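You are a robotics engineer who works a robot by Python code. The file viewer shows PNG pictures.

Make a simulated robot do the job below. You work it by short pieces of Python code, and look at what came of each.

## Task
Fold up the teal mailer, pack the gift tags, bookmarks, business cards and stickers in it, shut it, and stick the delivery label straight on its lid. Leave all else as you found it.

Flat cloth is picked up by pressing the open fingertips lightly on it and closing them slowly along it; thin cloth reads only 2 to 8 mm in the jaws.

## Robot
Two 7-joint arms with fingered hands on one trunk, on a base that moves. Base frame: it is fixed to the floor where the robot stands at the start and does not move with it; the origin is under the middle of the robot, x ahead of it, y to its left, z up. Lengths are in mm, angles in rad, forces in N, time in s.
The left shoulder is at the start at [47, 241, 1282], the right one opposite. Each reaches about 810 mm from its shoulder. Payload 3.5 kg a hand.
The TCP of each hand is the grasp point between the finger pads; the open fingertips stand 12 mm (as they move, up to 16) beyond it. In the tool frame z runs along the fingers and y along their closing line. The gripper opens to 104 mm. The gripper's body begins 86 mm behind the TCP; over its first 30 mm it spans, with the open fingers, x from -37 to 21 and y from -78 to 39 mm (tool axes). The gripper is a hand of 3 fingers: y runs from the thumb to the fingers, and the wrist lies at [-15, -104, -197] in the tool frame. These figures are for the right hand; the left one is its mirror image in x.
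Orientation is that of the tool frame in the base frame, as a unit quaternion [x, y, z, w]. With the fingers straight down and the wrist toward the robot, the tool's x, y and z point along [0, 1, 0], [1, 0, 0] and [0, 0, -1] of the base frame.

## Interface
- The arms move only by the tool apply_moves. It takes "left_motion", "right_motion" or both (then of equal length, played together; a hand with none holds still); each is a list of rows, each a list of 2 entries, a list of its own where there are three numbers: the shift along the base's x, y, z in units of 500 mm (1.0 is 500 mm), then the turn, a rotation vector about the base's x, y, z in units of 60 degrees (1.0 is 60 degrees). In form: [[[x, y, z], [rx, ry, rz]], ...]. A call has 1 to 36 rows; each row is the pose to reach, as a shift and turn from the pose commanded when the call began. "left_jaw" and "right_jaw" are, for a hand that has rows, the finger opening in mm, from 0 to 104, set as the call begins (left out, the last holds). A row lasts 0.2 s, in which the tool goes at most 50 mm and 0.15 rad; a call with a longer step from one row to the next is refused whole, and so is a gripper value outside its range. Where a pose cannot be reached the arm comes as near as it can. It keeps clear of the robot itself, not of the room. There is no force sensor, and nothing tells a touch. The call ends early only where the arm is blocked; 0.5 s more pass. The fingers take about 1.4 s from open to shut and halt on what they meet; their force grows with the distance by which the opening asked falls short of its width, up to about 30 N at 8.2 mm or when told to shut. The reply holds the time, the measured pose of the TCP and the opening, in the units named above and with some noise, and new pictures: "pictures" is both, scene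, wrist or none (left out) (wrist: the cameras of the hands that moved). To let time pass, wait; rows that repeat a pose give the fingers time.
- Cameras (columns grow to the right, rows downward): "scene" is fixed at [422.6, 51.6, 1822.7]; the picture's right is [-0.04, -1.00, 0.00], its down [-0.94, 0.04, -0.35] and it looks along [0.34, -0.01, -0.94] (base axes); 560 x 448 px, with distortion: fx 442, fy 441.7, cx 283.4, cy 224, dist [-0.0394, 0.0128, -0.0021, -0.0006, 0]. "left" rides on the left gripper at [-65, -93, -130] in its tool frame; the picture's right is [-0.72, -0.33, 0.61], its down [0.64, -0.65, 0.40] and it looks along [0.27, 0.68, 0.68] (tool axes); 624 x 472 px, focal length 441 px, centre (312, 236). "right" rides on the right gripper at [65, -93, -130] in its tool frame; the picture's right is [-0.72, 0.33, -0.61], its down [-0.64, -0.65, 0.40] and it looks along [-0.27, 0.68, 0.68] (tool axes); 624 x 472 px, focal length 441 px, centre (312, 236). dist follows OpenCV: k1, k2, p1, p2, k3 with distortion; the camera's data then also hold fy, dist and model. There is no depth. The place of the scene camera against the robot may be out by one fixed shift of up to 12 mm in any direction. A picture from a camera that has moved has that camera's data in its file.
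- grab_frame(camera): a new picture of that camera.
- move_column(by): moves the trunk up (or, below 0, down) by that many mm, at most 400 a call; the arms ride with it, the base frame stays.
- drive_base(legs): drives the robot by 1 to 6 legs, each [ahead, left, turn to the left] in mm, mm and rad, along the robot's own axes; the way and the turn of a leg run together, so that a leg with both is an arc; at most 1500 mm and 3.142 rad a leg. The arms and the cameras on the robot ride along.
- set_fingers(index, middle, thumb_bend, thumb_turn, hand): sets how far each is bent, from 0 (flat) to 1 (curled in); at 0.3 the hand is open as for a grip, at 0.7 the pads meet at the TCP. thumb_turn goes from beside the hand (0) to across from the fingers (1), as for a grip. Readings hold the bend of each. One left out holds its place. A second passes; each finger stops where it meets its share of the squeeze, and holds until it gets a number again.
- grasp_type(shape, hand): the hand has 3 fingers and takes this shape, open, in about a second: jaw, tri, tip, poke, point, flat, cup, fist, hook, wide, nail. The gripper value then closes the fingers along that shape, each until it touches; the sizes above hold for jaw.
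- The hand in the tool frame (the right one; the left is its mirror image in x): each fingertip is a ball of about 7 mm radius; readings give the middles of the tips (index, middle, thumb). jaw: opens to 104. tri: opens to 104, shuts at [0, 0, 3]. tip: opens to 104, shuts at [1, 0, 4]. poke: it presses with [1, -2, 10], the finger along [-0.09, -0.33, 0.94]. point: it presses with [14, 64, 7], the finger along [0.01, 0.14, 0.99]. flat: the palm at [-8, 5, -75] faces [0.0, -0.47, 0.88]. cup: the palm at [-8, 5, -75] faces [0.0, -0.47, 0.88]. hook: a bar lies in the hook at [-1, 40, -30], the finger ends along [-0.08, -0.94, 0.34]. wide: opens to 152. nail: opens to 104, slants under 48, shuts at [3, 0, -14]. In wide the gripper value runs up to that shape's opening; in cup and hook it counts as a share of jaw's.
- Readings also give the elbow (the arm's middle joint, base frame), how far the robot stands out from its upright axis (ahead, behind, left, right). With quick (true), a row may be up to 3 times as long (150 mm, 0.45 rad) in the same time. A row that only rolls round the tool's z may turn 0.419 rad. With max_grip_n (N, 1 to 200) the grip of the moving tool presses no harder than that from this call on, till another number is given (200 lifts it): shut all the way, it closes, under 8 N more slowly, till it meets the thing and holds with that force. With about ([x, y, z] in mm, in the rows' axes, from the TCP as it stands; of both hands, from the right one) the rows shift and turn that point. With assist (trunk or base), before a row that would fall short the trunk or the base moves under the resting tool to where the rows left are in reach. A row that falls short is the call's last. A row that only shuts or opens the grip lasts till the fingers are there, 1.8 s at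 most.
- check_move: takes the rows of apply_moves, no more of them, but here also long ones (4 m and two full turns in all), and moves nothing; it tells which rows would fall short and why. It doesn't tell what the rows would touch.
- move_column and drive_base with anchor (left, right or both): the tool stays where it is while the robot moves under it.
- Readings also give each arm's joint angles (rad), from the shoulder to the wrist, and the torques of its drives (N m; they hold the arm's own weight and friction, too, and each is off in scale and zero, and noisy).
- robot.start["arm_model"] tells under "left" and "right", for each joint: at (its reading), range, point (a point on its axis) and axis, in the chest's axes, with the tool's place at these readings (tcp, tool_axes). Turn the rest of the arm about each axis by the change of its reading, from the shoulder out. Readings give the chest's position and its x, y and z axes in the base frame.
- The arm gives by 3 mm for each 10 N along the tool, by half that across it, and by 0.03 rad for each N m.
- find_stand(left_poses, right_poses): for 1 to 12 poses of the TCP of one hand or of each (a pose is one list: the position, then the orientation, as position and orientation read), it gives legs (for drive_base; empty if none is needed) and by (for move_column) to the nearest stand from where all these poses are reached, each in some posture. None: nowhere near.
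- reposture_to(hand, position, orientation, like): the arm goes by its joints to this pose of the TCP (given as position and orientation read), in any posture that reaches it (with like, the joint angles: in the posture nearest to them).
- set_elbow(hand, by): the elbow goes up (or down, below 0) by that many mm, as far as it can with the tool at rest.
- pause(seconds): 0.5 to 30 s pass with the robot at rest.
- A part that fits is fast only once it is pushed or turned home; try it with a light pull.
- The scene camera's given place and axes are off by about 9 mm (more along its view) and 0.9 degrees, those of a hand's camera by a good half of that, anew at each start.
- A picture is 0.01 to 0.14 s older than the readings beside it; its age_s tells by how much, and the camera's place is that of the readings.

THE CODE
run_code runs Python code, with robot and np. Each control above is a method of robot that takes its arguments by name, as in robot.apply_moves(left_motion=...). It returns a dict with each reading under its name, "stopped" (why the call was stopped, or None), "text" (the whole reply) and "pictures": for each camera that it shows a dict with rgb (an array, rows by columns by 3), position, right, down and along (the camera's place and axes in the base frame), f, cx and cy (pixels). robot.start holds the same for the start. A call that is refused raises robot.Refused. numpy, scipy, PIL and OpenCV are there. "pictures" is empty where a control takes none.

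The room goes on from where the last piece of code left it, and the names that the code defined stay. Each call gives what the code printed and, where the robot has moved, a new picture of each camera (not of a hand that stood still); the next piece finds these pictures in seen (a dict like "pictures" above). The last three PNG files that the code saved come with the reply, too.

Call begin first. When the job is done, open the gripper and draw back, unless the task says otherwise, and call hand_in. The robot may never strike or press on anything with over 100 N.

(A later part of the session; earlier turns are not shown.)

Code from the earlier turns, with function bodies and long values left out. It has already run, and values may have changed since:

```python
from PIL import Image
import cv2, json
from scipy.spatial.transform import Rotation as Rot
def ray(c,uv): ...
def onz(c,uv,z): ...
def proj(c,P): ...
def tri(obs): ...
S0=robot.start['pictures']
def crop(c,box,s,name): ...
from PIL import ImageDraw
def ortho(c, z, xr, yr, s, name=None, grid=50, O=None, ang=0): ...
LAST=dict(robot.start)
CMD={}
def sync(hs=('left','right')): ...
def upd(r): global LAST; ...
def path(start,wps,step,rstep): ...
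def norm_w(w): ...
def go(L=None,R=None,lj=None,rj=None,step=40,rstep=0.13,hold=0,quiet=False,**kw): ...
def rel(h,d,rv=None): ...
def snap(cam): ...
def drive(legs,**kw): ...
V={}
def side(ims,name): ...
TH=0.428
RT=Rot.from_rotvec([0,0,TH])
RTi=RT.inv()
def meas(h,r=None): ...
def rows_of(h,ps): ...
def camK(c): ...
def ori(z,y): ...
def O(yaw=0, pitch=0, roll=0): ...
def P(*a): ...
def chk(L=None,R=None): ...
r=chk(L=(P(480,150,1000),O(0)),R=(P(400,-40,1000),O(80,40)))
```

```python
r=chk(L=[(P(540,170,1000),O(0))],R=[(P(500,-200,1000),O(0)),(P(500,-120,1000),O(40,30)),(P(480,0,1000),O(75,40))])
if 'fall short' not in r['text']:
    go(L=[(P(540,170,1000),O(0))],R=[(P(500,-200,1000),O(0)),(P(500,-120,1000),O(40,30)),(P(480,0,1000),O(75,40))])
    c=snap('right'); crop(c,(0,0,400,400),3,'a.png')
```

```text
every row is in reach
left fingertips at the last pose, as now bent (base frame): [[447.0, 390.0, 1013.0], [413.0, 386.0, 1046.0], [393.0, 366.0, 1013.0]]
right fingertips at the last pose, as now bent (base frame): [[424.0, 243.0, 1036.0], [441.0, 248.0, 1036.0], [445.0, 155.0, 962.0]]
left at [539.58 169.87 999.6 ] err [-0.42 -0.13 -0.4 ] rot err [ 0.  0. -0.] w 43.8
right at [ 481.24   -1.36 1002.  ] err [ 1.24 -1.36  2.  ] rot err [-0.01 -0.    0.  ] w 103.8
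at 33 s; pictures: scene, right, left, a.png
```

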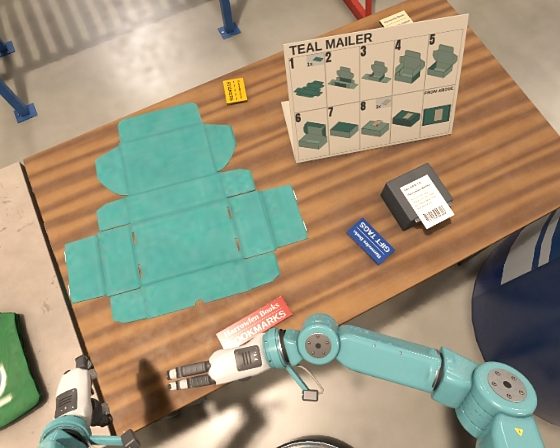

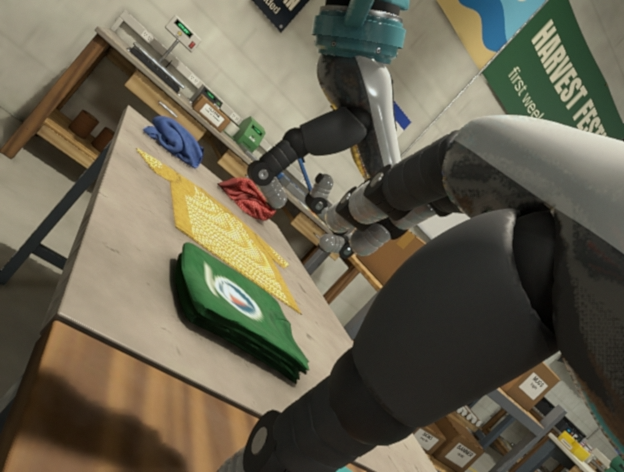

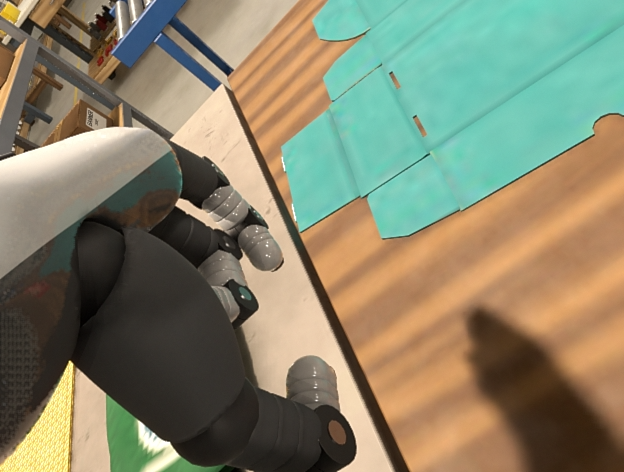

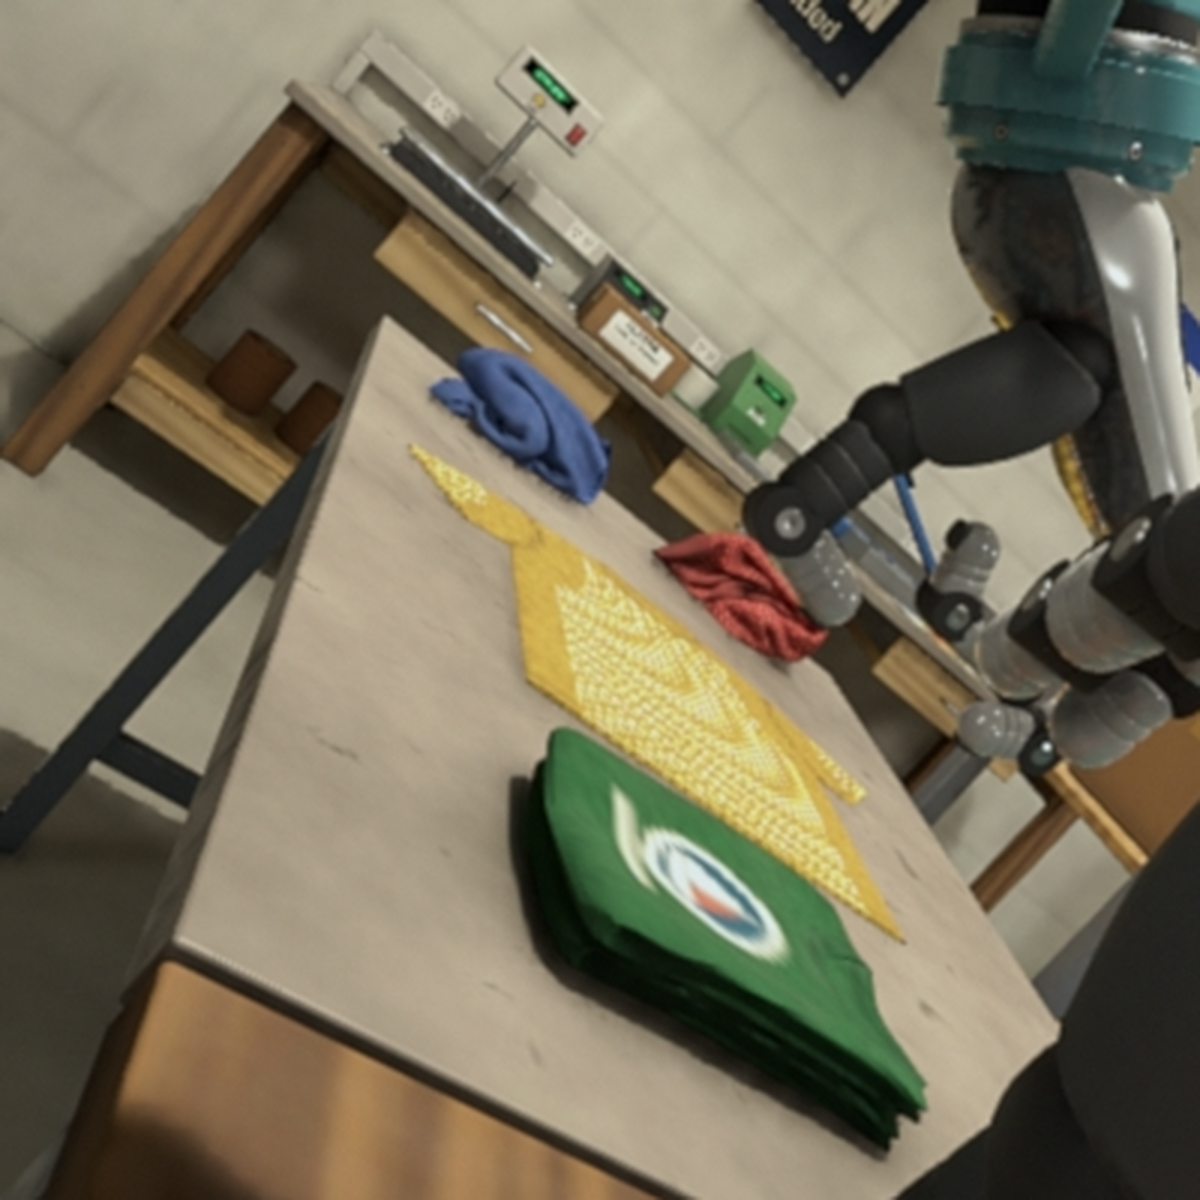

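```python
crop(seen['left'],(190,170,370,470),3.6,'b.png')
go(L=[(P(480,150,985),O(0))],R=[(P(500,20,1010),O(65,40))])
c=snap('right'); crop(c,(60,60,400,400),3.3,'a.png')
```

```text
left at [479.7  151.13 983.  ] err [-0.3   1.13 -2.  ] rot err [ 0. -0. -0.] w 43.8
right at [ 500.3    17.75 1010.1 ] err [ 0.3  -2.25  0.1 ] rot err [-0. -0. -0.] w 103.8
at 34 s; pictures: scene, right, left, b.png, a.png
```

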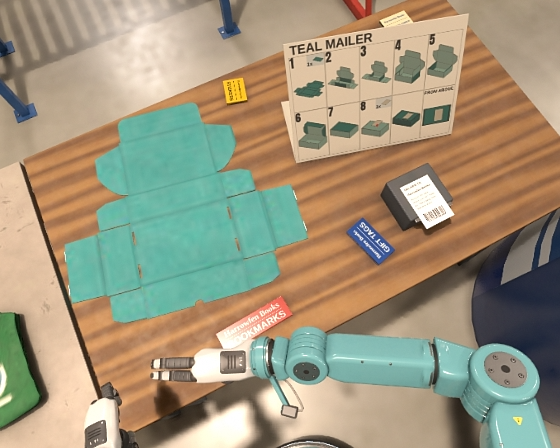

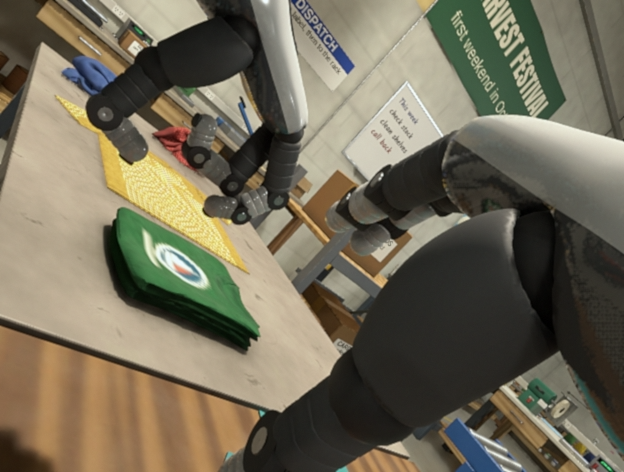

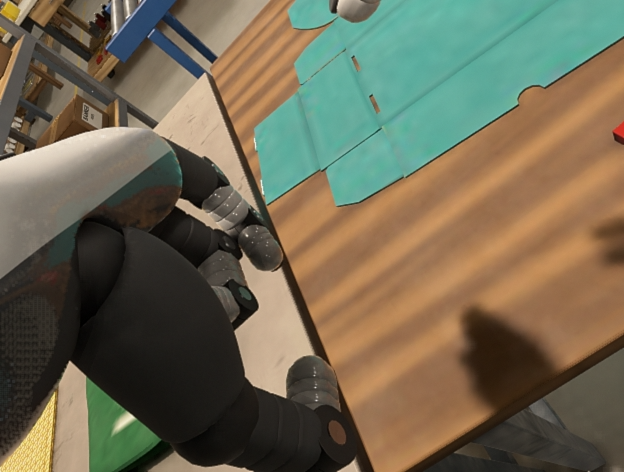

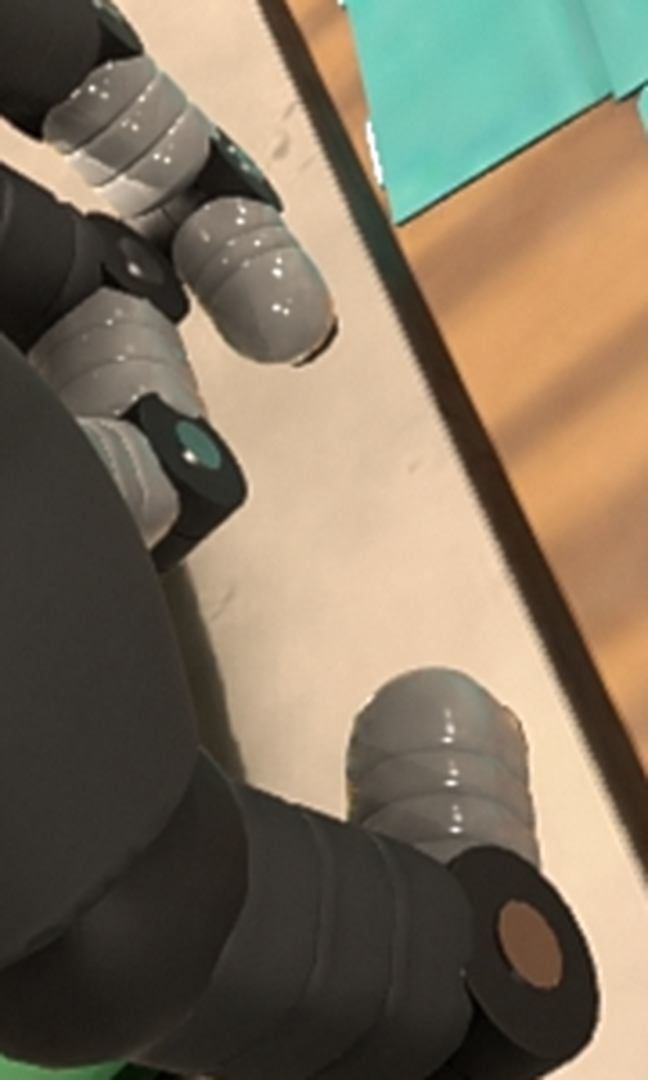

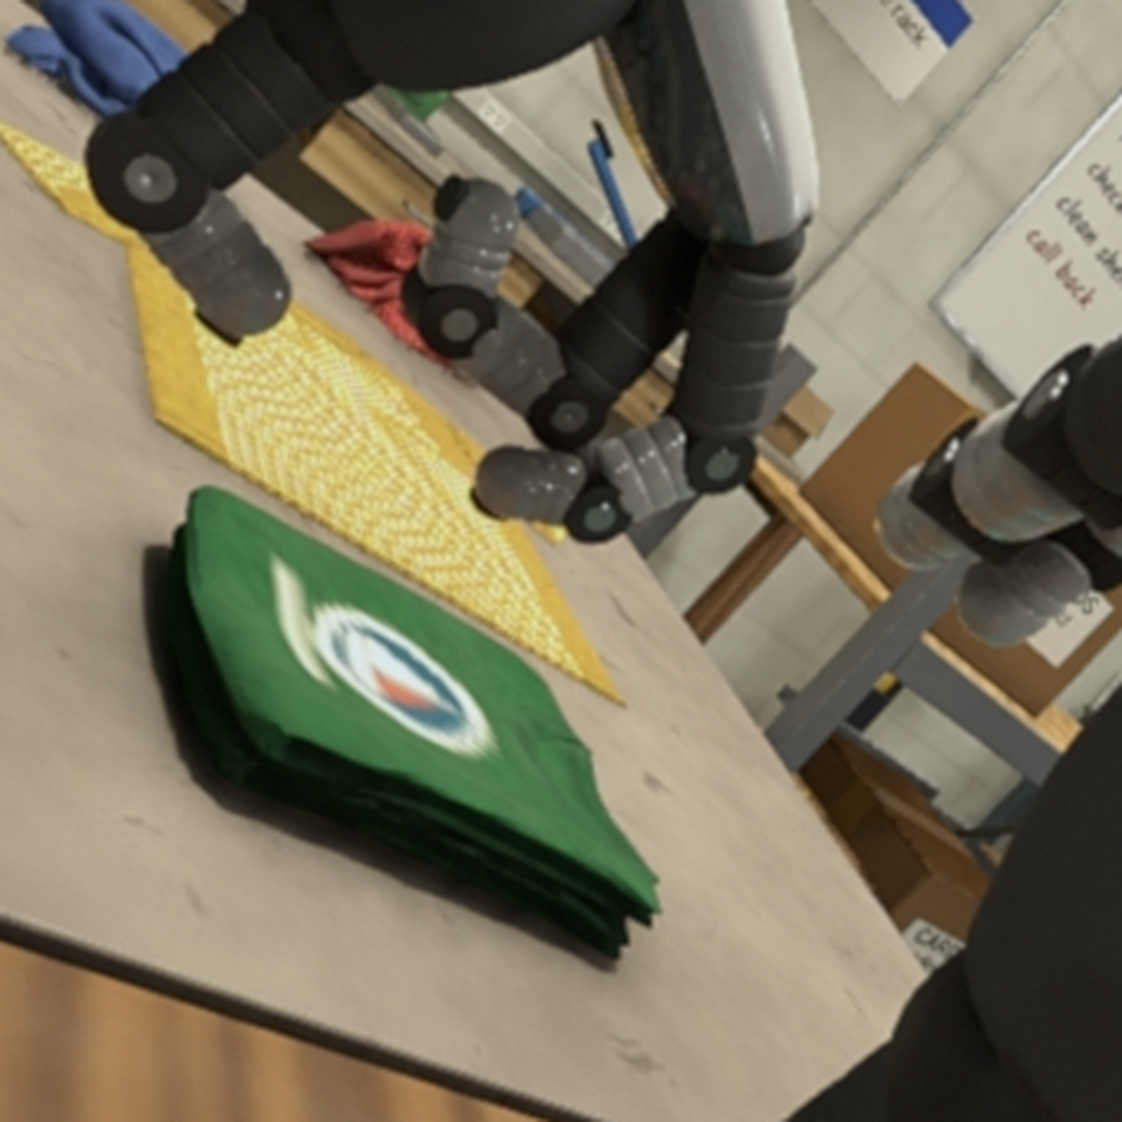

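```python
go(L=[(P(520,200,1030),O(0))],R=[(P(500,-120,1030),O(30,20)),(P(500,-200,1030),O(0))])
upd(robot.grasp_type(shape='jaw',hand='left'))
r=drive([[150,-40,0]])
VIEWS=[]
def view(h):
    c=dict(snap(h)); c['hand']=h; c['tcp']=meas(h); VIEWS.append(c); return c
def look(L=None,R=None):
    r=chk(L=L,R=R)
    if 'fall short' in r['text']: return
    if go(L=L,R=R):
        robot.pause(seconds=0.5)
        if L is not None:view('left')
        if R is not None:view('right')
look(L=(P(700,130,980),O(0,-15)),R=(P(700,-250,980),O(0,-15)))
look(L=(P(760,150,960),O(-30,-10)),R=(P(760,-280,960),O(30,-10)))
look(L=(P(780,60,960),O(15,0)),R=(P(780,-200,960),O(-15,0)))
side(VIEWS[0:2],'a.png');side(VIEWS[2:4],'b.png')
```

```text
left at [ 518.51  200.8  1030.1 ] err [-1.49  0.8   0.1 ] rot err [ 0.  0. -0.] w 43.8
right at [ 500.02 -199.2  1032.  ] err [0.02 0.8  2.  ] rot err [ 0. -0.  0.] w 103.8
base [153.0, 23.8, 0.427] [595.0, 240.0, 515.0, 488.0]
every row is in reach
left fingertips at the last pose, as now bent (base frame): [[634.0, 425.0, 963.0], [628.0, 442.0, 962.0], [529.0, 384.0, 995.0]]
right fingertips at the last pose, as now bent (base frame): [[788.0, 92.0, 961.0], [796.0, 77.0, 960.0], [688.0, 40.0, 992.0]]
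left at [699.33 129.74 980.7 ] err [-0.67 -0.26  0.7 ] rot err [0.   0.01 0.  ] w 96.6
right at [ 699.86 -247.84  978.2 ] err [-0.14  2.16 -1.8 ] rot err [-0. -0. -0.] w 103.8
every row is in reach
left fingertips at the last pose, as now bent (base frame): [[683.0, 440.0, 948.0], [687.0, 457.0, 947.0], [569.0, 457.0, 970.0]]
right fingertips at the last pose, as now bent (base frame): [[835.0, 111.0, 946.0], [849.0, 102.0, 945.0], [773.0, 14.0, 967.0]]
left at [760.59 148.62 961.2 ] err [ 0.59 -1.38  1.2 ] rot err [ 0. -0. -0.] w 96.6
right at [ 759.17 -279.51  959.7 ] err [-0.83  0.49 -0.3 ] rot err [ 0.    0.   -0.01] w 103.8
every row is in reach
left fingertips at the last pose, as now bent (base frame): [[732.0, 409.0, 958.0], [723.0, 424.0, 957.0], [638.0, 340.0, 960.0]]
right fingertips at the last pose, as now bent (base frame): [[848.0, 158.0, 956.0], [852.0, 141.0, 955.0], [734.0, 133.0, 957.0]]
left at [780.35  57.72 960.5 ] err [ 0.35 -2.28  0.5 ] rot err [-0.  0.  0.] w 96.6
right at [ 780.93 -197.11  959.5 ] err [ 0.93  2.89 -0.5 ] rot err [ 0. -0. -0.] w 103.8
at 48 s; pictures: scene, right, left, a.png, b.png
```

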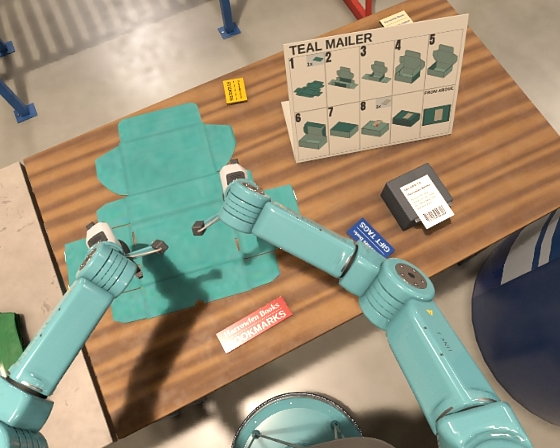

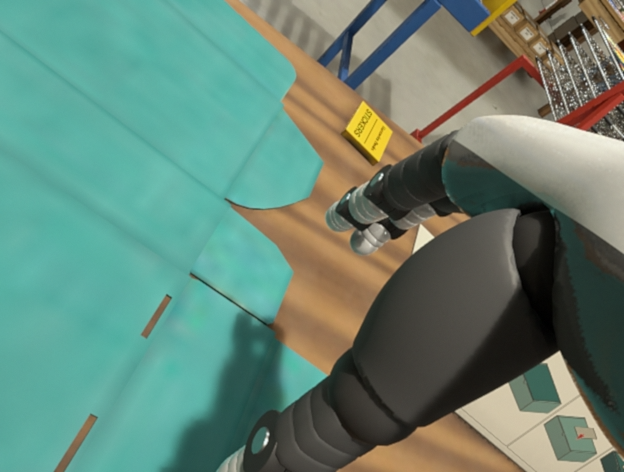

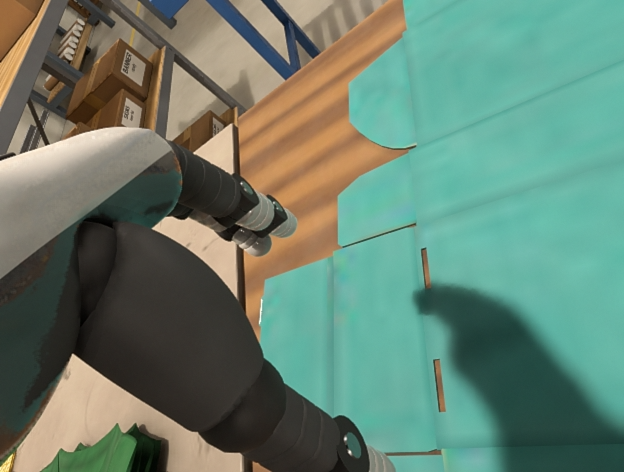

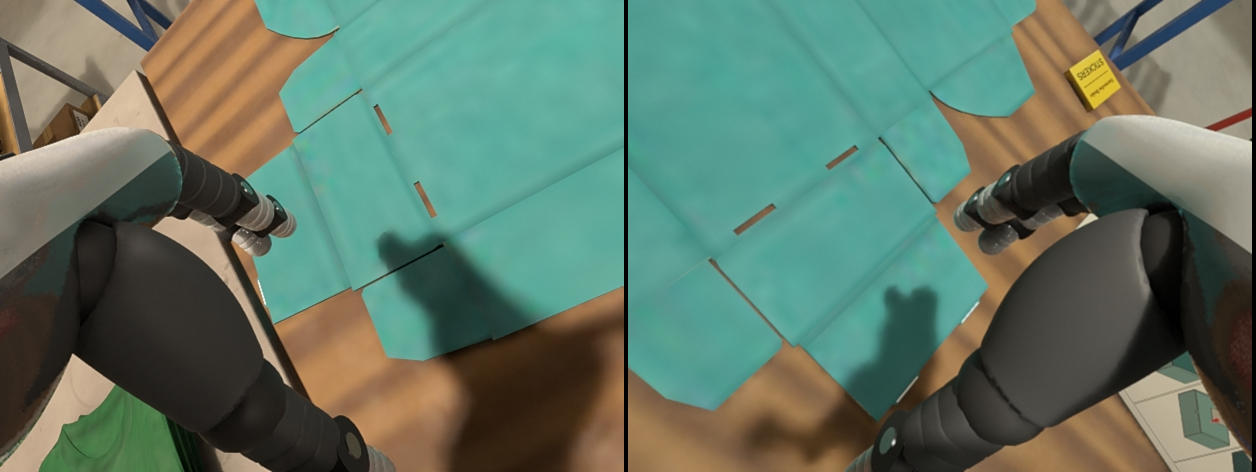

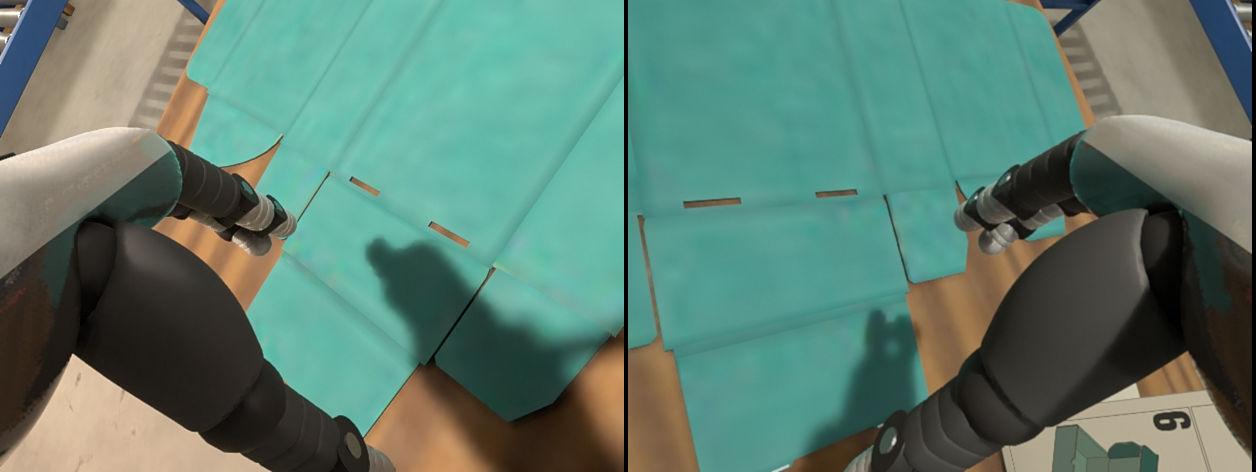

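```python
look(L=(P(700,60,1060),O(-10,-25)),R=(P(700,-200,1060),O(10,-25)))
look(L=(P(640,150,1000),O(-20,0)),R=(P(640,-250,1000),O(20,0)))
look(L=(P(720,120,900),O(-40,10)),R=(P(720,-250,900),O(40,10)))
look(L=(P(640,250,1060),O(-10,-10)),R=(P(640,-330,1060),O(0,-10)))
SC=snap('scene')
ims=[ortho(v,797,(560,1240),(-420,280),0.62,None,100) for v in VIEWS[6:10]+VIEWS[12:14]]
Image.fromarray(np.vstack([np.hstack([np.array(i) for i in ims[0::2]]),np.hstack([np.array(i) for i in ims[1::2]])])).save('a.png')
```

```text
every row is in reach
left fingertips at the last pose, as now bent (base frame): [[662.0, 351.0, 1034.0], [659.0, 368.0, 1032.0], [558.0, 331.0, 1085.0]]
right fingertips at the last pose, as now bent (base frame): [[758.0, 143.0, 1032.0], [768.0, 130.0, 1031.0], [674.0, 79.0, 1082.0]]
left at [ 700.23   59.43 1062.6 ] err [ 0.23 -0.57  2.6 ] rot err [-0.   -0.01 -0.01] w 96.5
right at [ 696.41 -199.99 1061.4 ] err [-3.59  0.01  1.4 ] rot err [-0.   -0.01 -0.  ] w 103.8
every row is in reach
left fingertips at the last pose, as now bent (base frame): [[577.0, 400.0, 998.0], [577.0, 417.0, 997.0], [460.0, 397.0, 1000.0]]
right fingertips at the last pose, as now bent (base frame): [[723.0, 84.0, 996.0], [735.0, 72.0, 995.0], [643.0, -2.0, 997.0]]
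left at [ 638.99  149.03 1001.3 ] err [-1.01 -0.97  1.3 ] rot err [-0. -0.  0.] w 96.5
right at [ 639.08 -251.21  999.2 ] err [-0.92 -1.21 -0.8 ] rot err [ 0. -0. -0.] w 103.8
every row is in reach
left fingertips at the last pose, as now bent (base frame): [[658.0, 387.0, 908.0], [664.0, 402.0, 907.0], [548.0, 423.0, 889.0]]
right fingertips at the last pose, as now bent (base frame): [[778.0, 127.0, 906.0], [794.0, 120.0, 905.0], [733.0, 20.0, 887.0]]
left at [718.62 119.74 902.5 ] err [-1.38 -0.26  2.5 ] rot err [-0.  0. -0.] w 96.5
right at [ 719.04 -247.24  898.4 ] err [-0.96  2.76 -1.6 ] rot err [-0.  0. -0.] w 103.8
every row is in reach
left fingertips at the last pose, as now bent (base frame): [[533.0, 501.0, 1048.0], [531.0, 518.0, 1047.0], [421.0, 478.0, 1070.0]]
right fingertips at the last pose, as now bent (base frame): [[768.0, -5.0, 1046.0], [776.0, -20.0, 1045.0], [665.0, -58.0, 1067.0]]
left at [ 639.67  250.5  1060.4 ] err [-0.33  0.5   0.4 ] rot err [ 0. -0. -0.] w 96.5
right at [ 639.05 -328.14 1060.1 ] err [-0.95  1.86  0.1 ] rot err [-0.  0. -0.] w 103.8
at 60 s; pictures: scene, right, left, a.png
```

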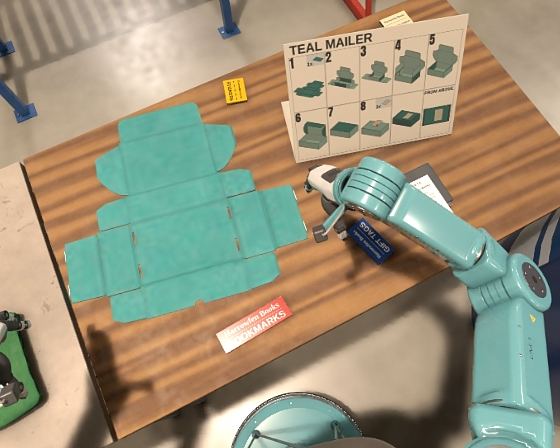

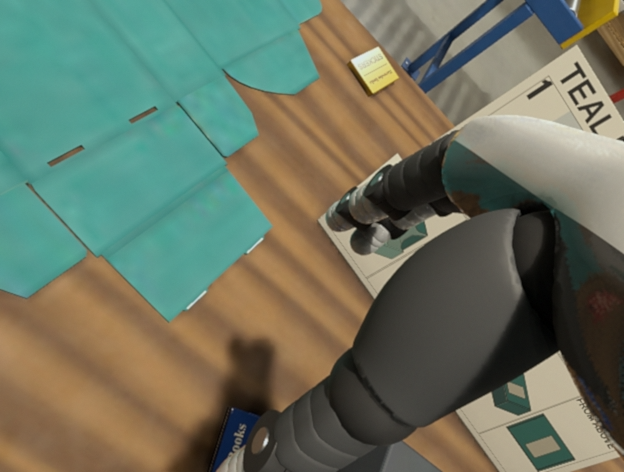

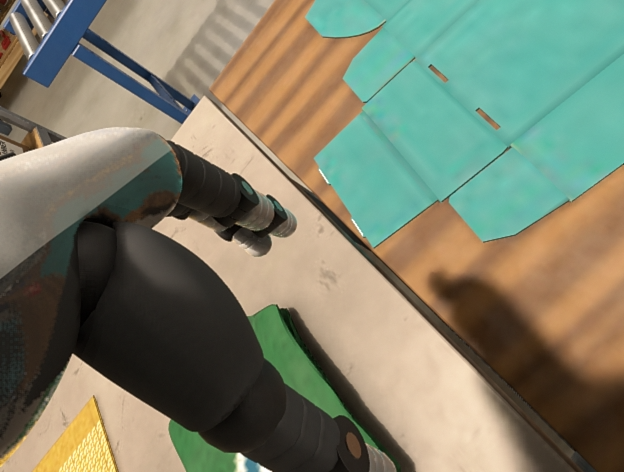

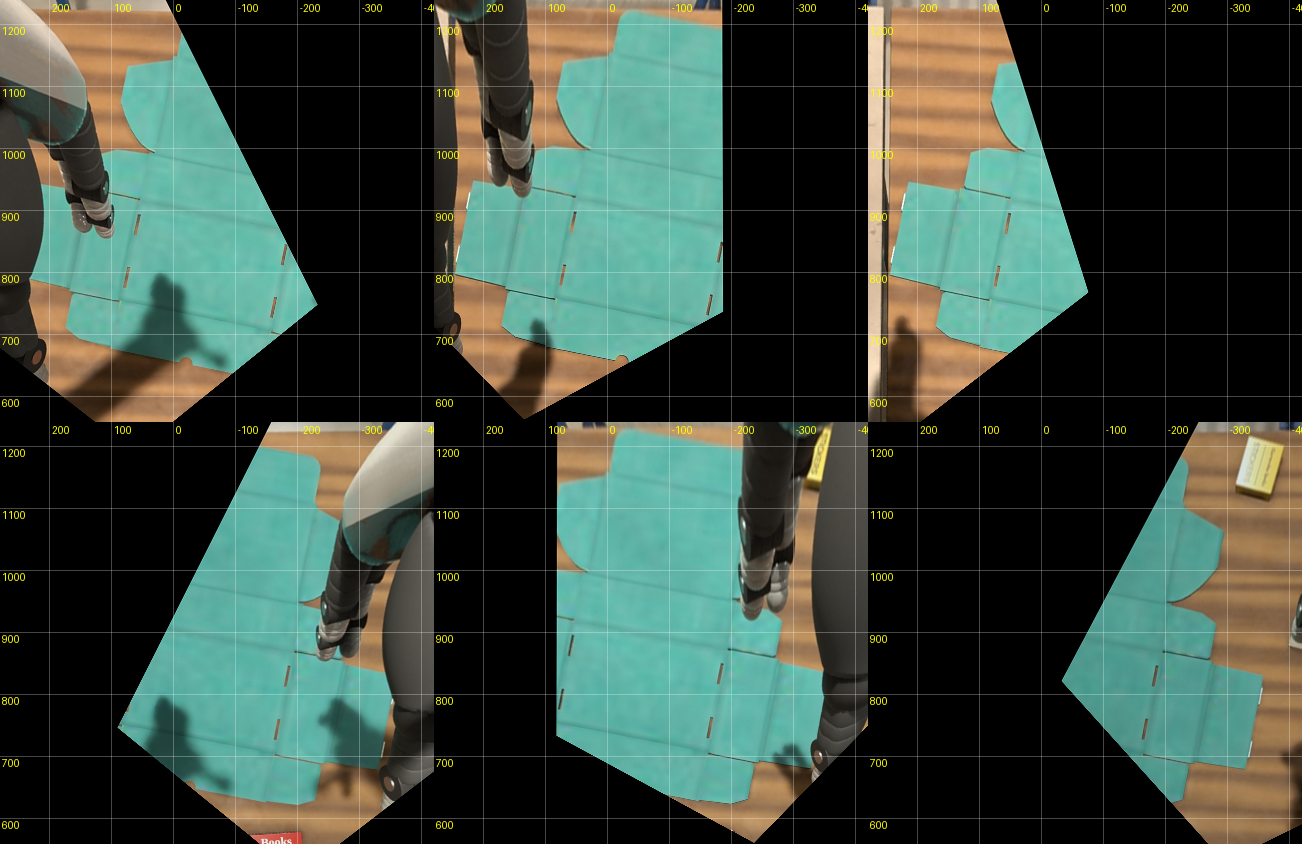

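```python
from scipy.optimize import least_squares
def tealmap(rgb):
    f=rgb.astype(np.float32); return np.clip(((f[...,1]-f[...,0])/(f.sum(-1)+30)+0.03)/0.15,0,1)
def handmask(h):
    m=np.zeros((472,624),np.uint8)
    poly=np.array([(624,105),(470,105),(430,135),(315,200),(320,245),(360,270),(345,340),(240,410),(205,472),(624,472)])
    if h=='left': poly[:,0]=624-poly[:,0]
    cv2.fillPoly(m,[poly],1); return m
def patch(c,img,ctr,z,half,s=2):
    g=np.arange(-half*s,half*s+1)/s
    X,Y=np.meshgrid(ctr[0]+g,ctr[1]+g,indexing='ij')
    uv=proj(c,np.stack([X.ravel(),Y.ravel(),np.full(X.size,z)],1)).astype(np.float32).reshape(*X.shape,2)
    return cv2.remap(img,uv[...,0],uv[...,1],cv2.INTER_LINEAR,borderValue=float('nan'))
KP=[(877,57),(792,74),(828,-179),(743,-162),(995,36),(948,-205),(945,213),(797,244),(833,-355),(680,-325),(657,-20),(770,165),(688,-238),(935,125),(855,-265),(1135,70),(1062,-290),(1150,-5),(1103,-230),(712,172),(640,-222),(1222,-25),(1182,-230),(985,115),(915,-272)]
ALL=VIEWS+[dict(S0['scene'],hand='scene')]
for k in ['b_l','b_r','c_l']: pass
TM=[]
for c in ALL:
    t=tealmap(c['rgb']).astype(np.float32)
    if c['hand']!='scene': t[handmask(c['hand'])>0]=np.nan
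    TM.append(t)
OBS=[]
for k,kp in enumerate(KP):
    cand=[]
    for i,c in enumerate(ALL):
        p=patch(c,TM[i],kp,797,30 if c['hand']=='scene' else 24)
        if not np.isnan(p).any(): cand.append((np.linalg.norm(camK(c)[3]-P(*kp,797)),i,p))
    if len(cand)<2: continue
    cand.sort(key=lambda x:x[0])
    ref=patch(ALL[cand[0][1]],TM[cand[0][1]],kp,797,17)
    for d,i,p in cand:
        h=30 if ALL[i]['hand']!='scene' else 40
        p=patch(ALL[i],TM[i],kp,797,h); p=np.nan_to_num(p,nan=0.5)
        res=cv2.matchTemplate(cv2.GaussianBlur(p,(0,0),2),cv2.GaussianBlur(ref,(0,0),2),cv2.TM_CCOEFF_NORMED)
        a,b=np.unravel_index(res.argmax(),res.shape)
        if res.max()<0.75 or min(a,b)==0 or max(a,b)==res.shape[0]-1: continue
        o=(np.array([a,b])-(res.shape[0]-1)/2)/2
        OBS.append((k,i,proj(ALL[i],P(kp[0]+o[0],kp[1]+o[1],797))[0]))
print(len(OBS),[sum(o[1]==i for o in OBS) for i in range(len(ALL))])
def corrected(c,x):
    # x: rotvec (cam frame), shift (cam frame)
    R=np.array([c['right'],c['down'],c['along']],float); R2=Rot.from_rotvec(x[:3]).as_matrix()@R
    return dict(c,right=R2[0],down=R2[1],along=R2[2],position=np.array(c['position'])+R.T@x[3:6])
idx={'left':0,'right':6,'scene':12}
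def resid(x):
    r=[]
    cs=[corrected(c,x[idx[c['hand']]:idx[c['hand']]+6]) for c in ALL]
    for k,i,uv in OBS:
        r+=list(proj(cs[i],P(x[19+2*k],x[20+2*k],x[18]))[0]-uv)
    pr=np.array([.009]*3+[4]*3+[.009]*3+[4]*3+[.015]*3+[10]*3)
    return np.r_[r,x[:18]/pr,(x[19:]-np.ravel(KP))/50]
x0=np.r_[np.zeros(18),797,np.ravel(KP)]
sol=least_squares(resid,x0,loss='soft_l1',x_scale='jac')
x=sol.x; print(x[:18].reshape(3,6)*[57.3,57.3,57.3,1,1,1],x[18]); r=resid(x)[:2*len(OBS)]; print(np.sqrt(np.mean(r**2)),np.median(abs(r)), np.median(abs(resid(x0)[:2*len(OBS)])))
CAL={h:x[i:i+6].copy() for h,i in idx.items()}
```

```text
119 [6, 7, 6, 4, 7, 7, 6, 5, 8, 9, 6, 4, 9, 10, 25]
[[  0.33  -0.02   0.31   6.33  -3.42  -4.  ]
 [ -0.01   0.42  -0.3   -0.49   1.84   1.58]
 [ -2.11  -2.    -1.09 -46.39  46.53  42.45]] 801.814078840408
1.8878763772892724 0.49155089818225406 1.6878700195278213
at 60 s; pictures: none, as the robot has not moved
```

```python
OBS_all=OBS[:]
OBS=[o for o in OBS_all if o[1]<14]
for it in range(2):
    sol=least_squares(resid,x0,loss='soft_l1',x_scale='jac'); x=sol.x
    r=resid(x)[:2*len(OBS)].reshape(-1,2); e=np.linalg.norm(r,axis=1)
    print(x[:12].reshape(2,6)*[57.3,57.3,57.3,1,1,1],x[18],np.median(e),np.sort(e)[-8:])
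    OBS=[o for o,ee in zip(OBS,e) if ee<2.5]
J=sol.jac; print(np.sqrt(np.diag(np.linalg.inv(J.T@J)))[:19])
cnt=[sum(o[0]==k for o in OBS) for k in range(len(KP))]
XK=x[19:].reshape(-1,2); ZB=x[18]
for o in OBS_all:
    if o[1]==14: print(o[0],cnt[o[0]],XK[o[0]]-KP[o[0]], onz(ALL[14],o[2],ZB)[:2]-XK[o[0]])
CAL={h:x[i:i+6].copy() for h,i in idx.items()}
```

```text
[[ 0.24  0.    0.27  6.81 -2.39 -3.04]
 [ 0.09  0.42 -0.24 -0.94  1.1   0.68]] 801.3773061934921 0.7200579569622068 [1.43 1.48 1.53 1.54 1.58 1.59 1.62 2.34]
[[ 0.24  0.    0.27  6.81 -2.39 -3.04]
 [ 0.09  0.42 -0.24 -0.94  1.1   0.68]] 801.3773061934921 0.7200579569622068 [1.43 1.48 1.53 1.54 1.58 1.59 1.62 2.34]
[ 0.    0.    0.    1.37  1.37  1.27  0.    0.    0.    1.42  1.3   1.28  0.02  0.01  0.01 10.   10.   10.    0.98]
0 6 [-4.93 -9.02] [ 2.93 -9.73]
1 7 [-11.88  -0.85] [ 2.26 -9.51]
2 8 [-4.11  3.23] [  5.3  -11.02]
3 7 [-7.76 -3.4 ] [  5.33 -10.93]
4 6 [-6.95 -7.9 ] [  3.45 -10.27]
5 4 [-7.1   3.45] [ 5.29 -8.64]
6 1 [-10.38  -4.76] [-6.85 25.68]
7 1 [-8.33 -6.04] [ 1.69 26.33]
8 1 [-7.76  3.68] [ 5.94 -9.73]
9 1 [-4.62  3.31] [  6.92 -10.48]
10 1 [-4.69 -5.99] [  4.11 -10.94]
11 5 [-9.28 -5.09] [-12.19  16.25]
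12 4 [-3.52  3.15] [  6.3  -10.19]
13 4 [ -6.81 -10.24] [25.48 24.56]
14 4 [-7.16  0.22] [ 5.74 -9.63]
15 3 [-10.41  -8.35] [-15.08  29.38]
16 4 [-10.69   6.22] [ 4.42 -8.56]
17 4 [-9.12 -6.61] [19.41 27.45]
18 4 [-11.36   4.21] [ 4.42 -9.3 ]
19 3 [-5.32 -9.28] [-18.4   15.93]
20 3 [-2.48  2.91] [  6.95 -10.51]
21 4 [-19.37   2.53] [18.41 15.41]
22 3 [-13.88   5.24] [ 30.51 -27.25]
23 4 [-7.41 -9.88] [ 4.45 30.71]
24 2 [-7.04  5.91] [ 5.37 -9.33]
at 60 s; pictures: none, as the robot has not moved
```

```python
so=[o for o in OBS_all if o[1]==14 and np.linalg.norm(onz(ALL[14],o[2],ZB)[:2]-XK[o[0]]-[5,-10])<5 and cnt[o[0]]>1]
def rs(y):
    c=corrected(ALL[14],y)
    return np.r_[np.ravel([proj(c,P(*XK[k],ZB))[0]-uv for k,i,uv in so])/0.5,y/np.array([.01]*3+[7]*3)]
s2=least_squares(rs,np.zeros(6),x_scale='jac'); CAL['scene']=s2.x; print(s2.x*[57.3,57.3,57.3,1,1,1],np.abs(s2.fun[:-6]).max()*0.5)
def cal(c,h): 
    d=corrected(c,CAL[h]); d['hand']=h; return d
def snap(cam):
    r=robot.grab_frame(camera=cam); upd(r); return cal(r['pictures'][cam],cam)
CV=[cal(v,v['hand']) for v in VIEWS]
# blank frame from slots
c0=XK[:4].mean(0); d=(XK[0]+XK[1]-XK[2]-XK[3]); a0=np.arctan2(d[1],d[0])-np.pi/2
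print(c0,np.degrees(a0))
def mosaic(cs,z,xr,yr,s,O=None,ang=0):
    st=[]
    for c in cs:
        rgb=c['rgb'].copy()
        if c['hand']!='scene': rgb[cv2.dilate(handmask(c['hand']),np.ones((5,5)))>0]=0
        I=np.array(ortho(dict(c,rgb=rgb),z,xr,yr,s,None,0,O,ang)).astype(np.float32)
        m=cv2.erode((I.sum(-1)>25).astype(np.uint8)|0,np.ones((7,7)))
        I[m==0]=np.nan; st.append(I)
    return np.nan_to_num(np.nanmedian(np.array(st),0)).astype(np.uint8)
def gridded(M,xr,yr,s,grid,name):
    I=Image.fromarray(M);D=ImageDraw.Draw(I,'RGBA')
    for gx in np.arange(np.ceil(xr[0]/grid)*grid,xr[1],grid):
        r=(xr[1]-gx)*s;D.line([(0,r),(I.width,r)],fill=(255,255,255,60));D.text((2,r),str(int(gx)),fill=(255,255,0,255))
    for gy in np.arange(np.ceil(yr[0]/grid)*grid,yr[1],grid):
        r=(yr[1]-gy)*s;D.line([(r,0),(r,I.height)],fill=(255,255,255,60));D.text((r+2,2),str(int(gy)),fill=(255,255,0,255))
    I.save(name)
import warnings; warnings.filterwarnings('ignore')
M=mosaic(CV,ZB,(-180,420),(-320,320),2,c0,a0); gridded(M,(-180,420),(-320,320),2,50,'a.png')
```

```text
[ 0.13  0.3  -0.37 -0.66  6.78 -4.14] 0.6484153320655537
[802.83 -55.01] -11.382572994030596
at 60 s; pictures: a.png
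```

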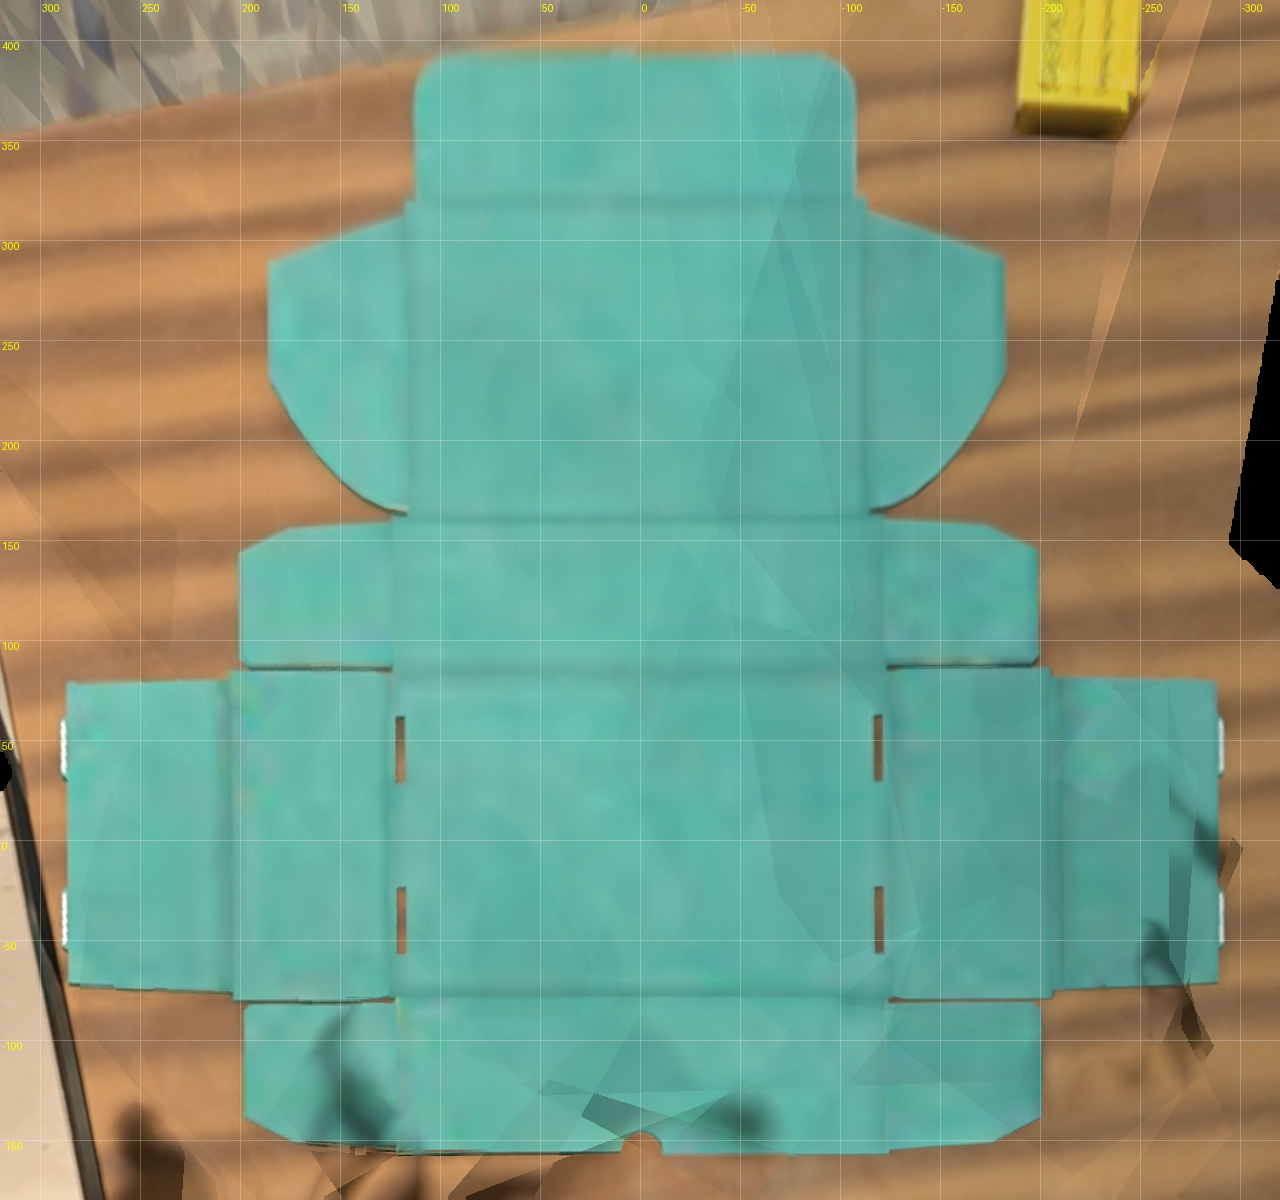

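```python
Z0=800.
L0=cal(S0['left'],'left');R0=cal(S0['right'],'right');SC0=cal(S0['scene'],'scene');BR=cal(V['b_r'],'right');CL=cal(V['c_l'],'left')
def f35(p): return (200+p[0]/3.5-0.5,p[1]/3.5-0.5)
for a,b in [((773,521),(77,164)),((922,545),(213,261)),((620,1111),(42,197))]: pass
print(tri([(L0,f35((773,521))),(BR,(213,260))]),tri([(L0,f35((922,545))),(BR,(194,291))]),tri([(L0,f35((620,1111))),(BR,(43,196))]),tri([(L0,f35((489,1038))),(BR,(77,164))]))
print(onz(L0,f35((635,1121)),Z0),onz(L0,f35((936,563)),Z0))
ims=[ortho(c,810,(450,780),(-700,0),1.8,None,50) for c in (SC0,CL)]
Image.fromarray(np.vstack([np.array(i) for i in ims])).save('a.png')
```

```text
(array([ 581.69, -202.05,  809.44]), [0.1, 0.1]) (array([ 533.49, -204.36,  810.89]), [1.6, 1.6]) (array([517.13, -37.18, 816.17]), [0.6, 0.6]) (array([568.38, -33.49, 813.74]), [0.1, 0.1])
[523.35 -35.97 800.  ] [ 532.69 -205.59  800.  ]
at 60 s; pictures: a.png
```

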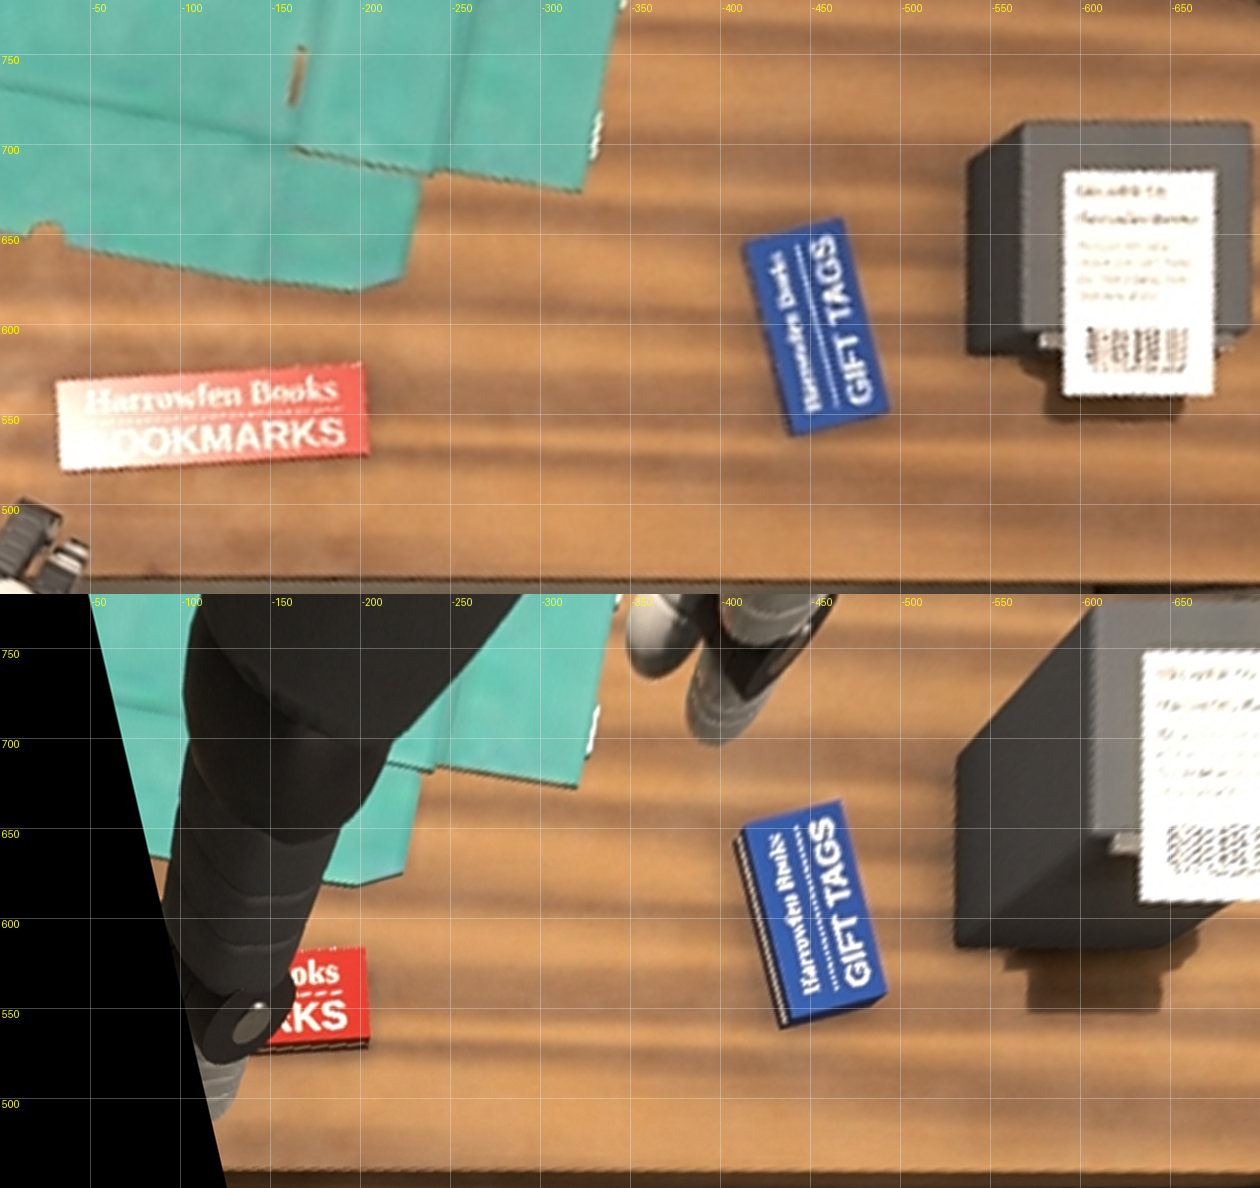

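```python
def tips(h,r=None):
    r=r or LAST
    p,R=meas(h,r); return p+R.apply(np.array(r[h+'_fingertips'],float))
def shape(h,s): upd(robot.grasp_type(shape=s,hand=h))
shape('left','poke');shape('right','poke')
go(L=[(P(590,130,950),O(0)),(P(560,120,830),O(0))],R=[(P(590,-310,950),O(0)),(P(560,-310,830),O(0))])
print(LAST['left_fingertips'],LAST['right_fingertips'])
for z in [820,816,814,812,810,808,806]:
    go(L=(P(560,120,z),O(0)),R=(P(560,-310,z),O(0)),quiet=True,hold=1)
    print(z,meas('left')[0],tips('left')[0],LAST['left_joint torques'][:4],'|',meas('right')[0],tips('right')[0],LAST['right_joint torques'][:4])
go(L=(P(560,120,850),O(0)),R=(P(560,-310,850),O(0)))
```

```text
left at [560.09 117.98 829.5 ] err [ 0.09 -2.02 -0.5 ] rot err [-0. -0. -0.] w 0.2
right at [ 558.23 -310.39  827.9 ] err [-1.77 -0.39 -2.1 ] rot err [-0.  0. -0.] w 0.3
[[-1.9, 0.1, 3.2], [9.4, -3.8, -46.8], [-6.3, -3.3, -40.9]] [[3.1, -1.2, 3.1], [-9.3, -3.0, -47.0], [5.7, -3.1, -41.0]]
820 [560.21 118.25 820.8 ] [560.32 116.34 817.61] [10.88, 1.92, 6.44, 3.99] | [ 558.69 -309.61  818.8 ] [ 557.49 -306.52  815.7 ] [5.44, 5.42, 3.82, 4.5]
816 [560.93 119.57 816.  ] [561.03 117.66 812.81] [10.43, 1.35, 6.63, 3.69] | [ 559.62 -309.49  815.9 ] [ 558.42 -306.4   812.79] [6.08, 5.15, 3.61, 4.09]
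814 [561.41 119.68 814.1 ] [561.53 117.77 810.91] [10.32, 1.44, 6.24, 3.98] | [ 559.86 -309.93  813.3 ] [ 558.66 -306.84  810.19] [5.36, 5.98, 3.75, 4.15]
812 [559.66 121.14 812.9 ] [559.76 119.23 809.7 ] [10.59, 2.05, 6.29, 4.22] | [ 558.8  -310.32  810.9 ] [ 557.6  -307.23  807.79] [5.33, 5.02, 3.72, 4.43]
810 [559.88 121.37 810.5 ] [559.98 119.46 807.3 ] [10.71, 1.48, 6.29, 4.23] | [ 560.89 -308.64  810.1 ] [ 560.1  -307.64  807.6 ] [4.7, 5.86, 3.14, 3.31]
808 [559.65 120.15 811.1 ] [559.77 118.24 807.91] [8.99, 1.52, 4.76, 3.53] | [ 560.98 -308.46  810.3 ] [ 559.88 -306.56  808.4 ] [3.95, 5.48, 2.08, 2.66]
806 [560.05 119.09 810.2 ] [559.56 116.79 808.51] [7.57, 1.43, 3.71, 2.47] | [ 560.7  -308.33  809.8 ] [ 558.71 -306.43  807.69] [3.49, 4.44, 1.47, 1.74]
left at [560.24 117.58 851.4 ] err [ 0.24 -2.42  1.4 ] rot err [-0. -0.  0.] w 0.2
right at [ 559.12 -307.94  849.1 ] err [-0.88  2.06 -0.9 ] rot err [-0.  0. -0.] w 0.3
at 74 s; pictures: scene, right, left
```

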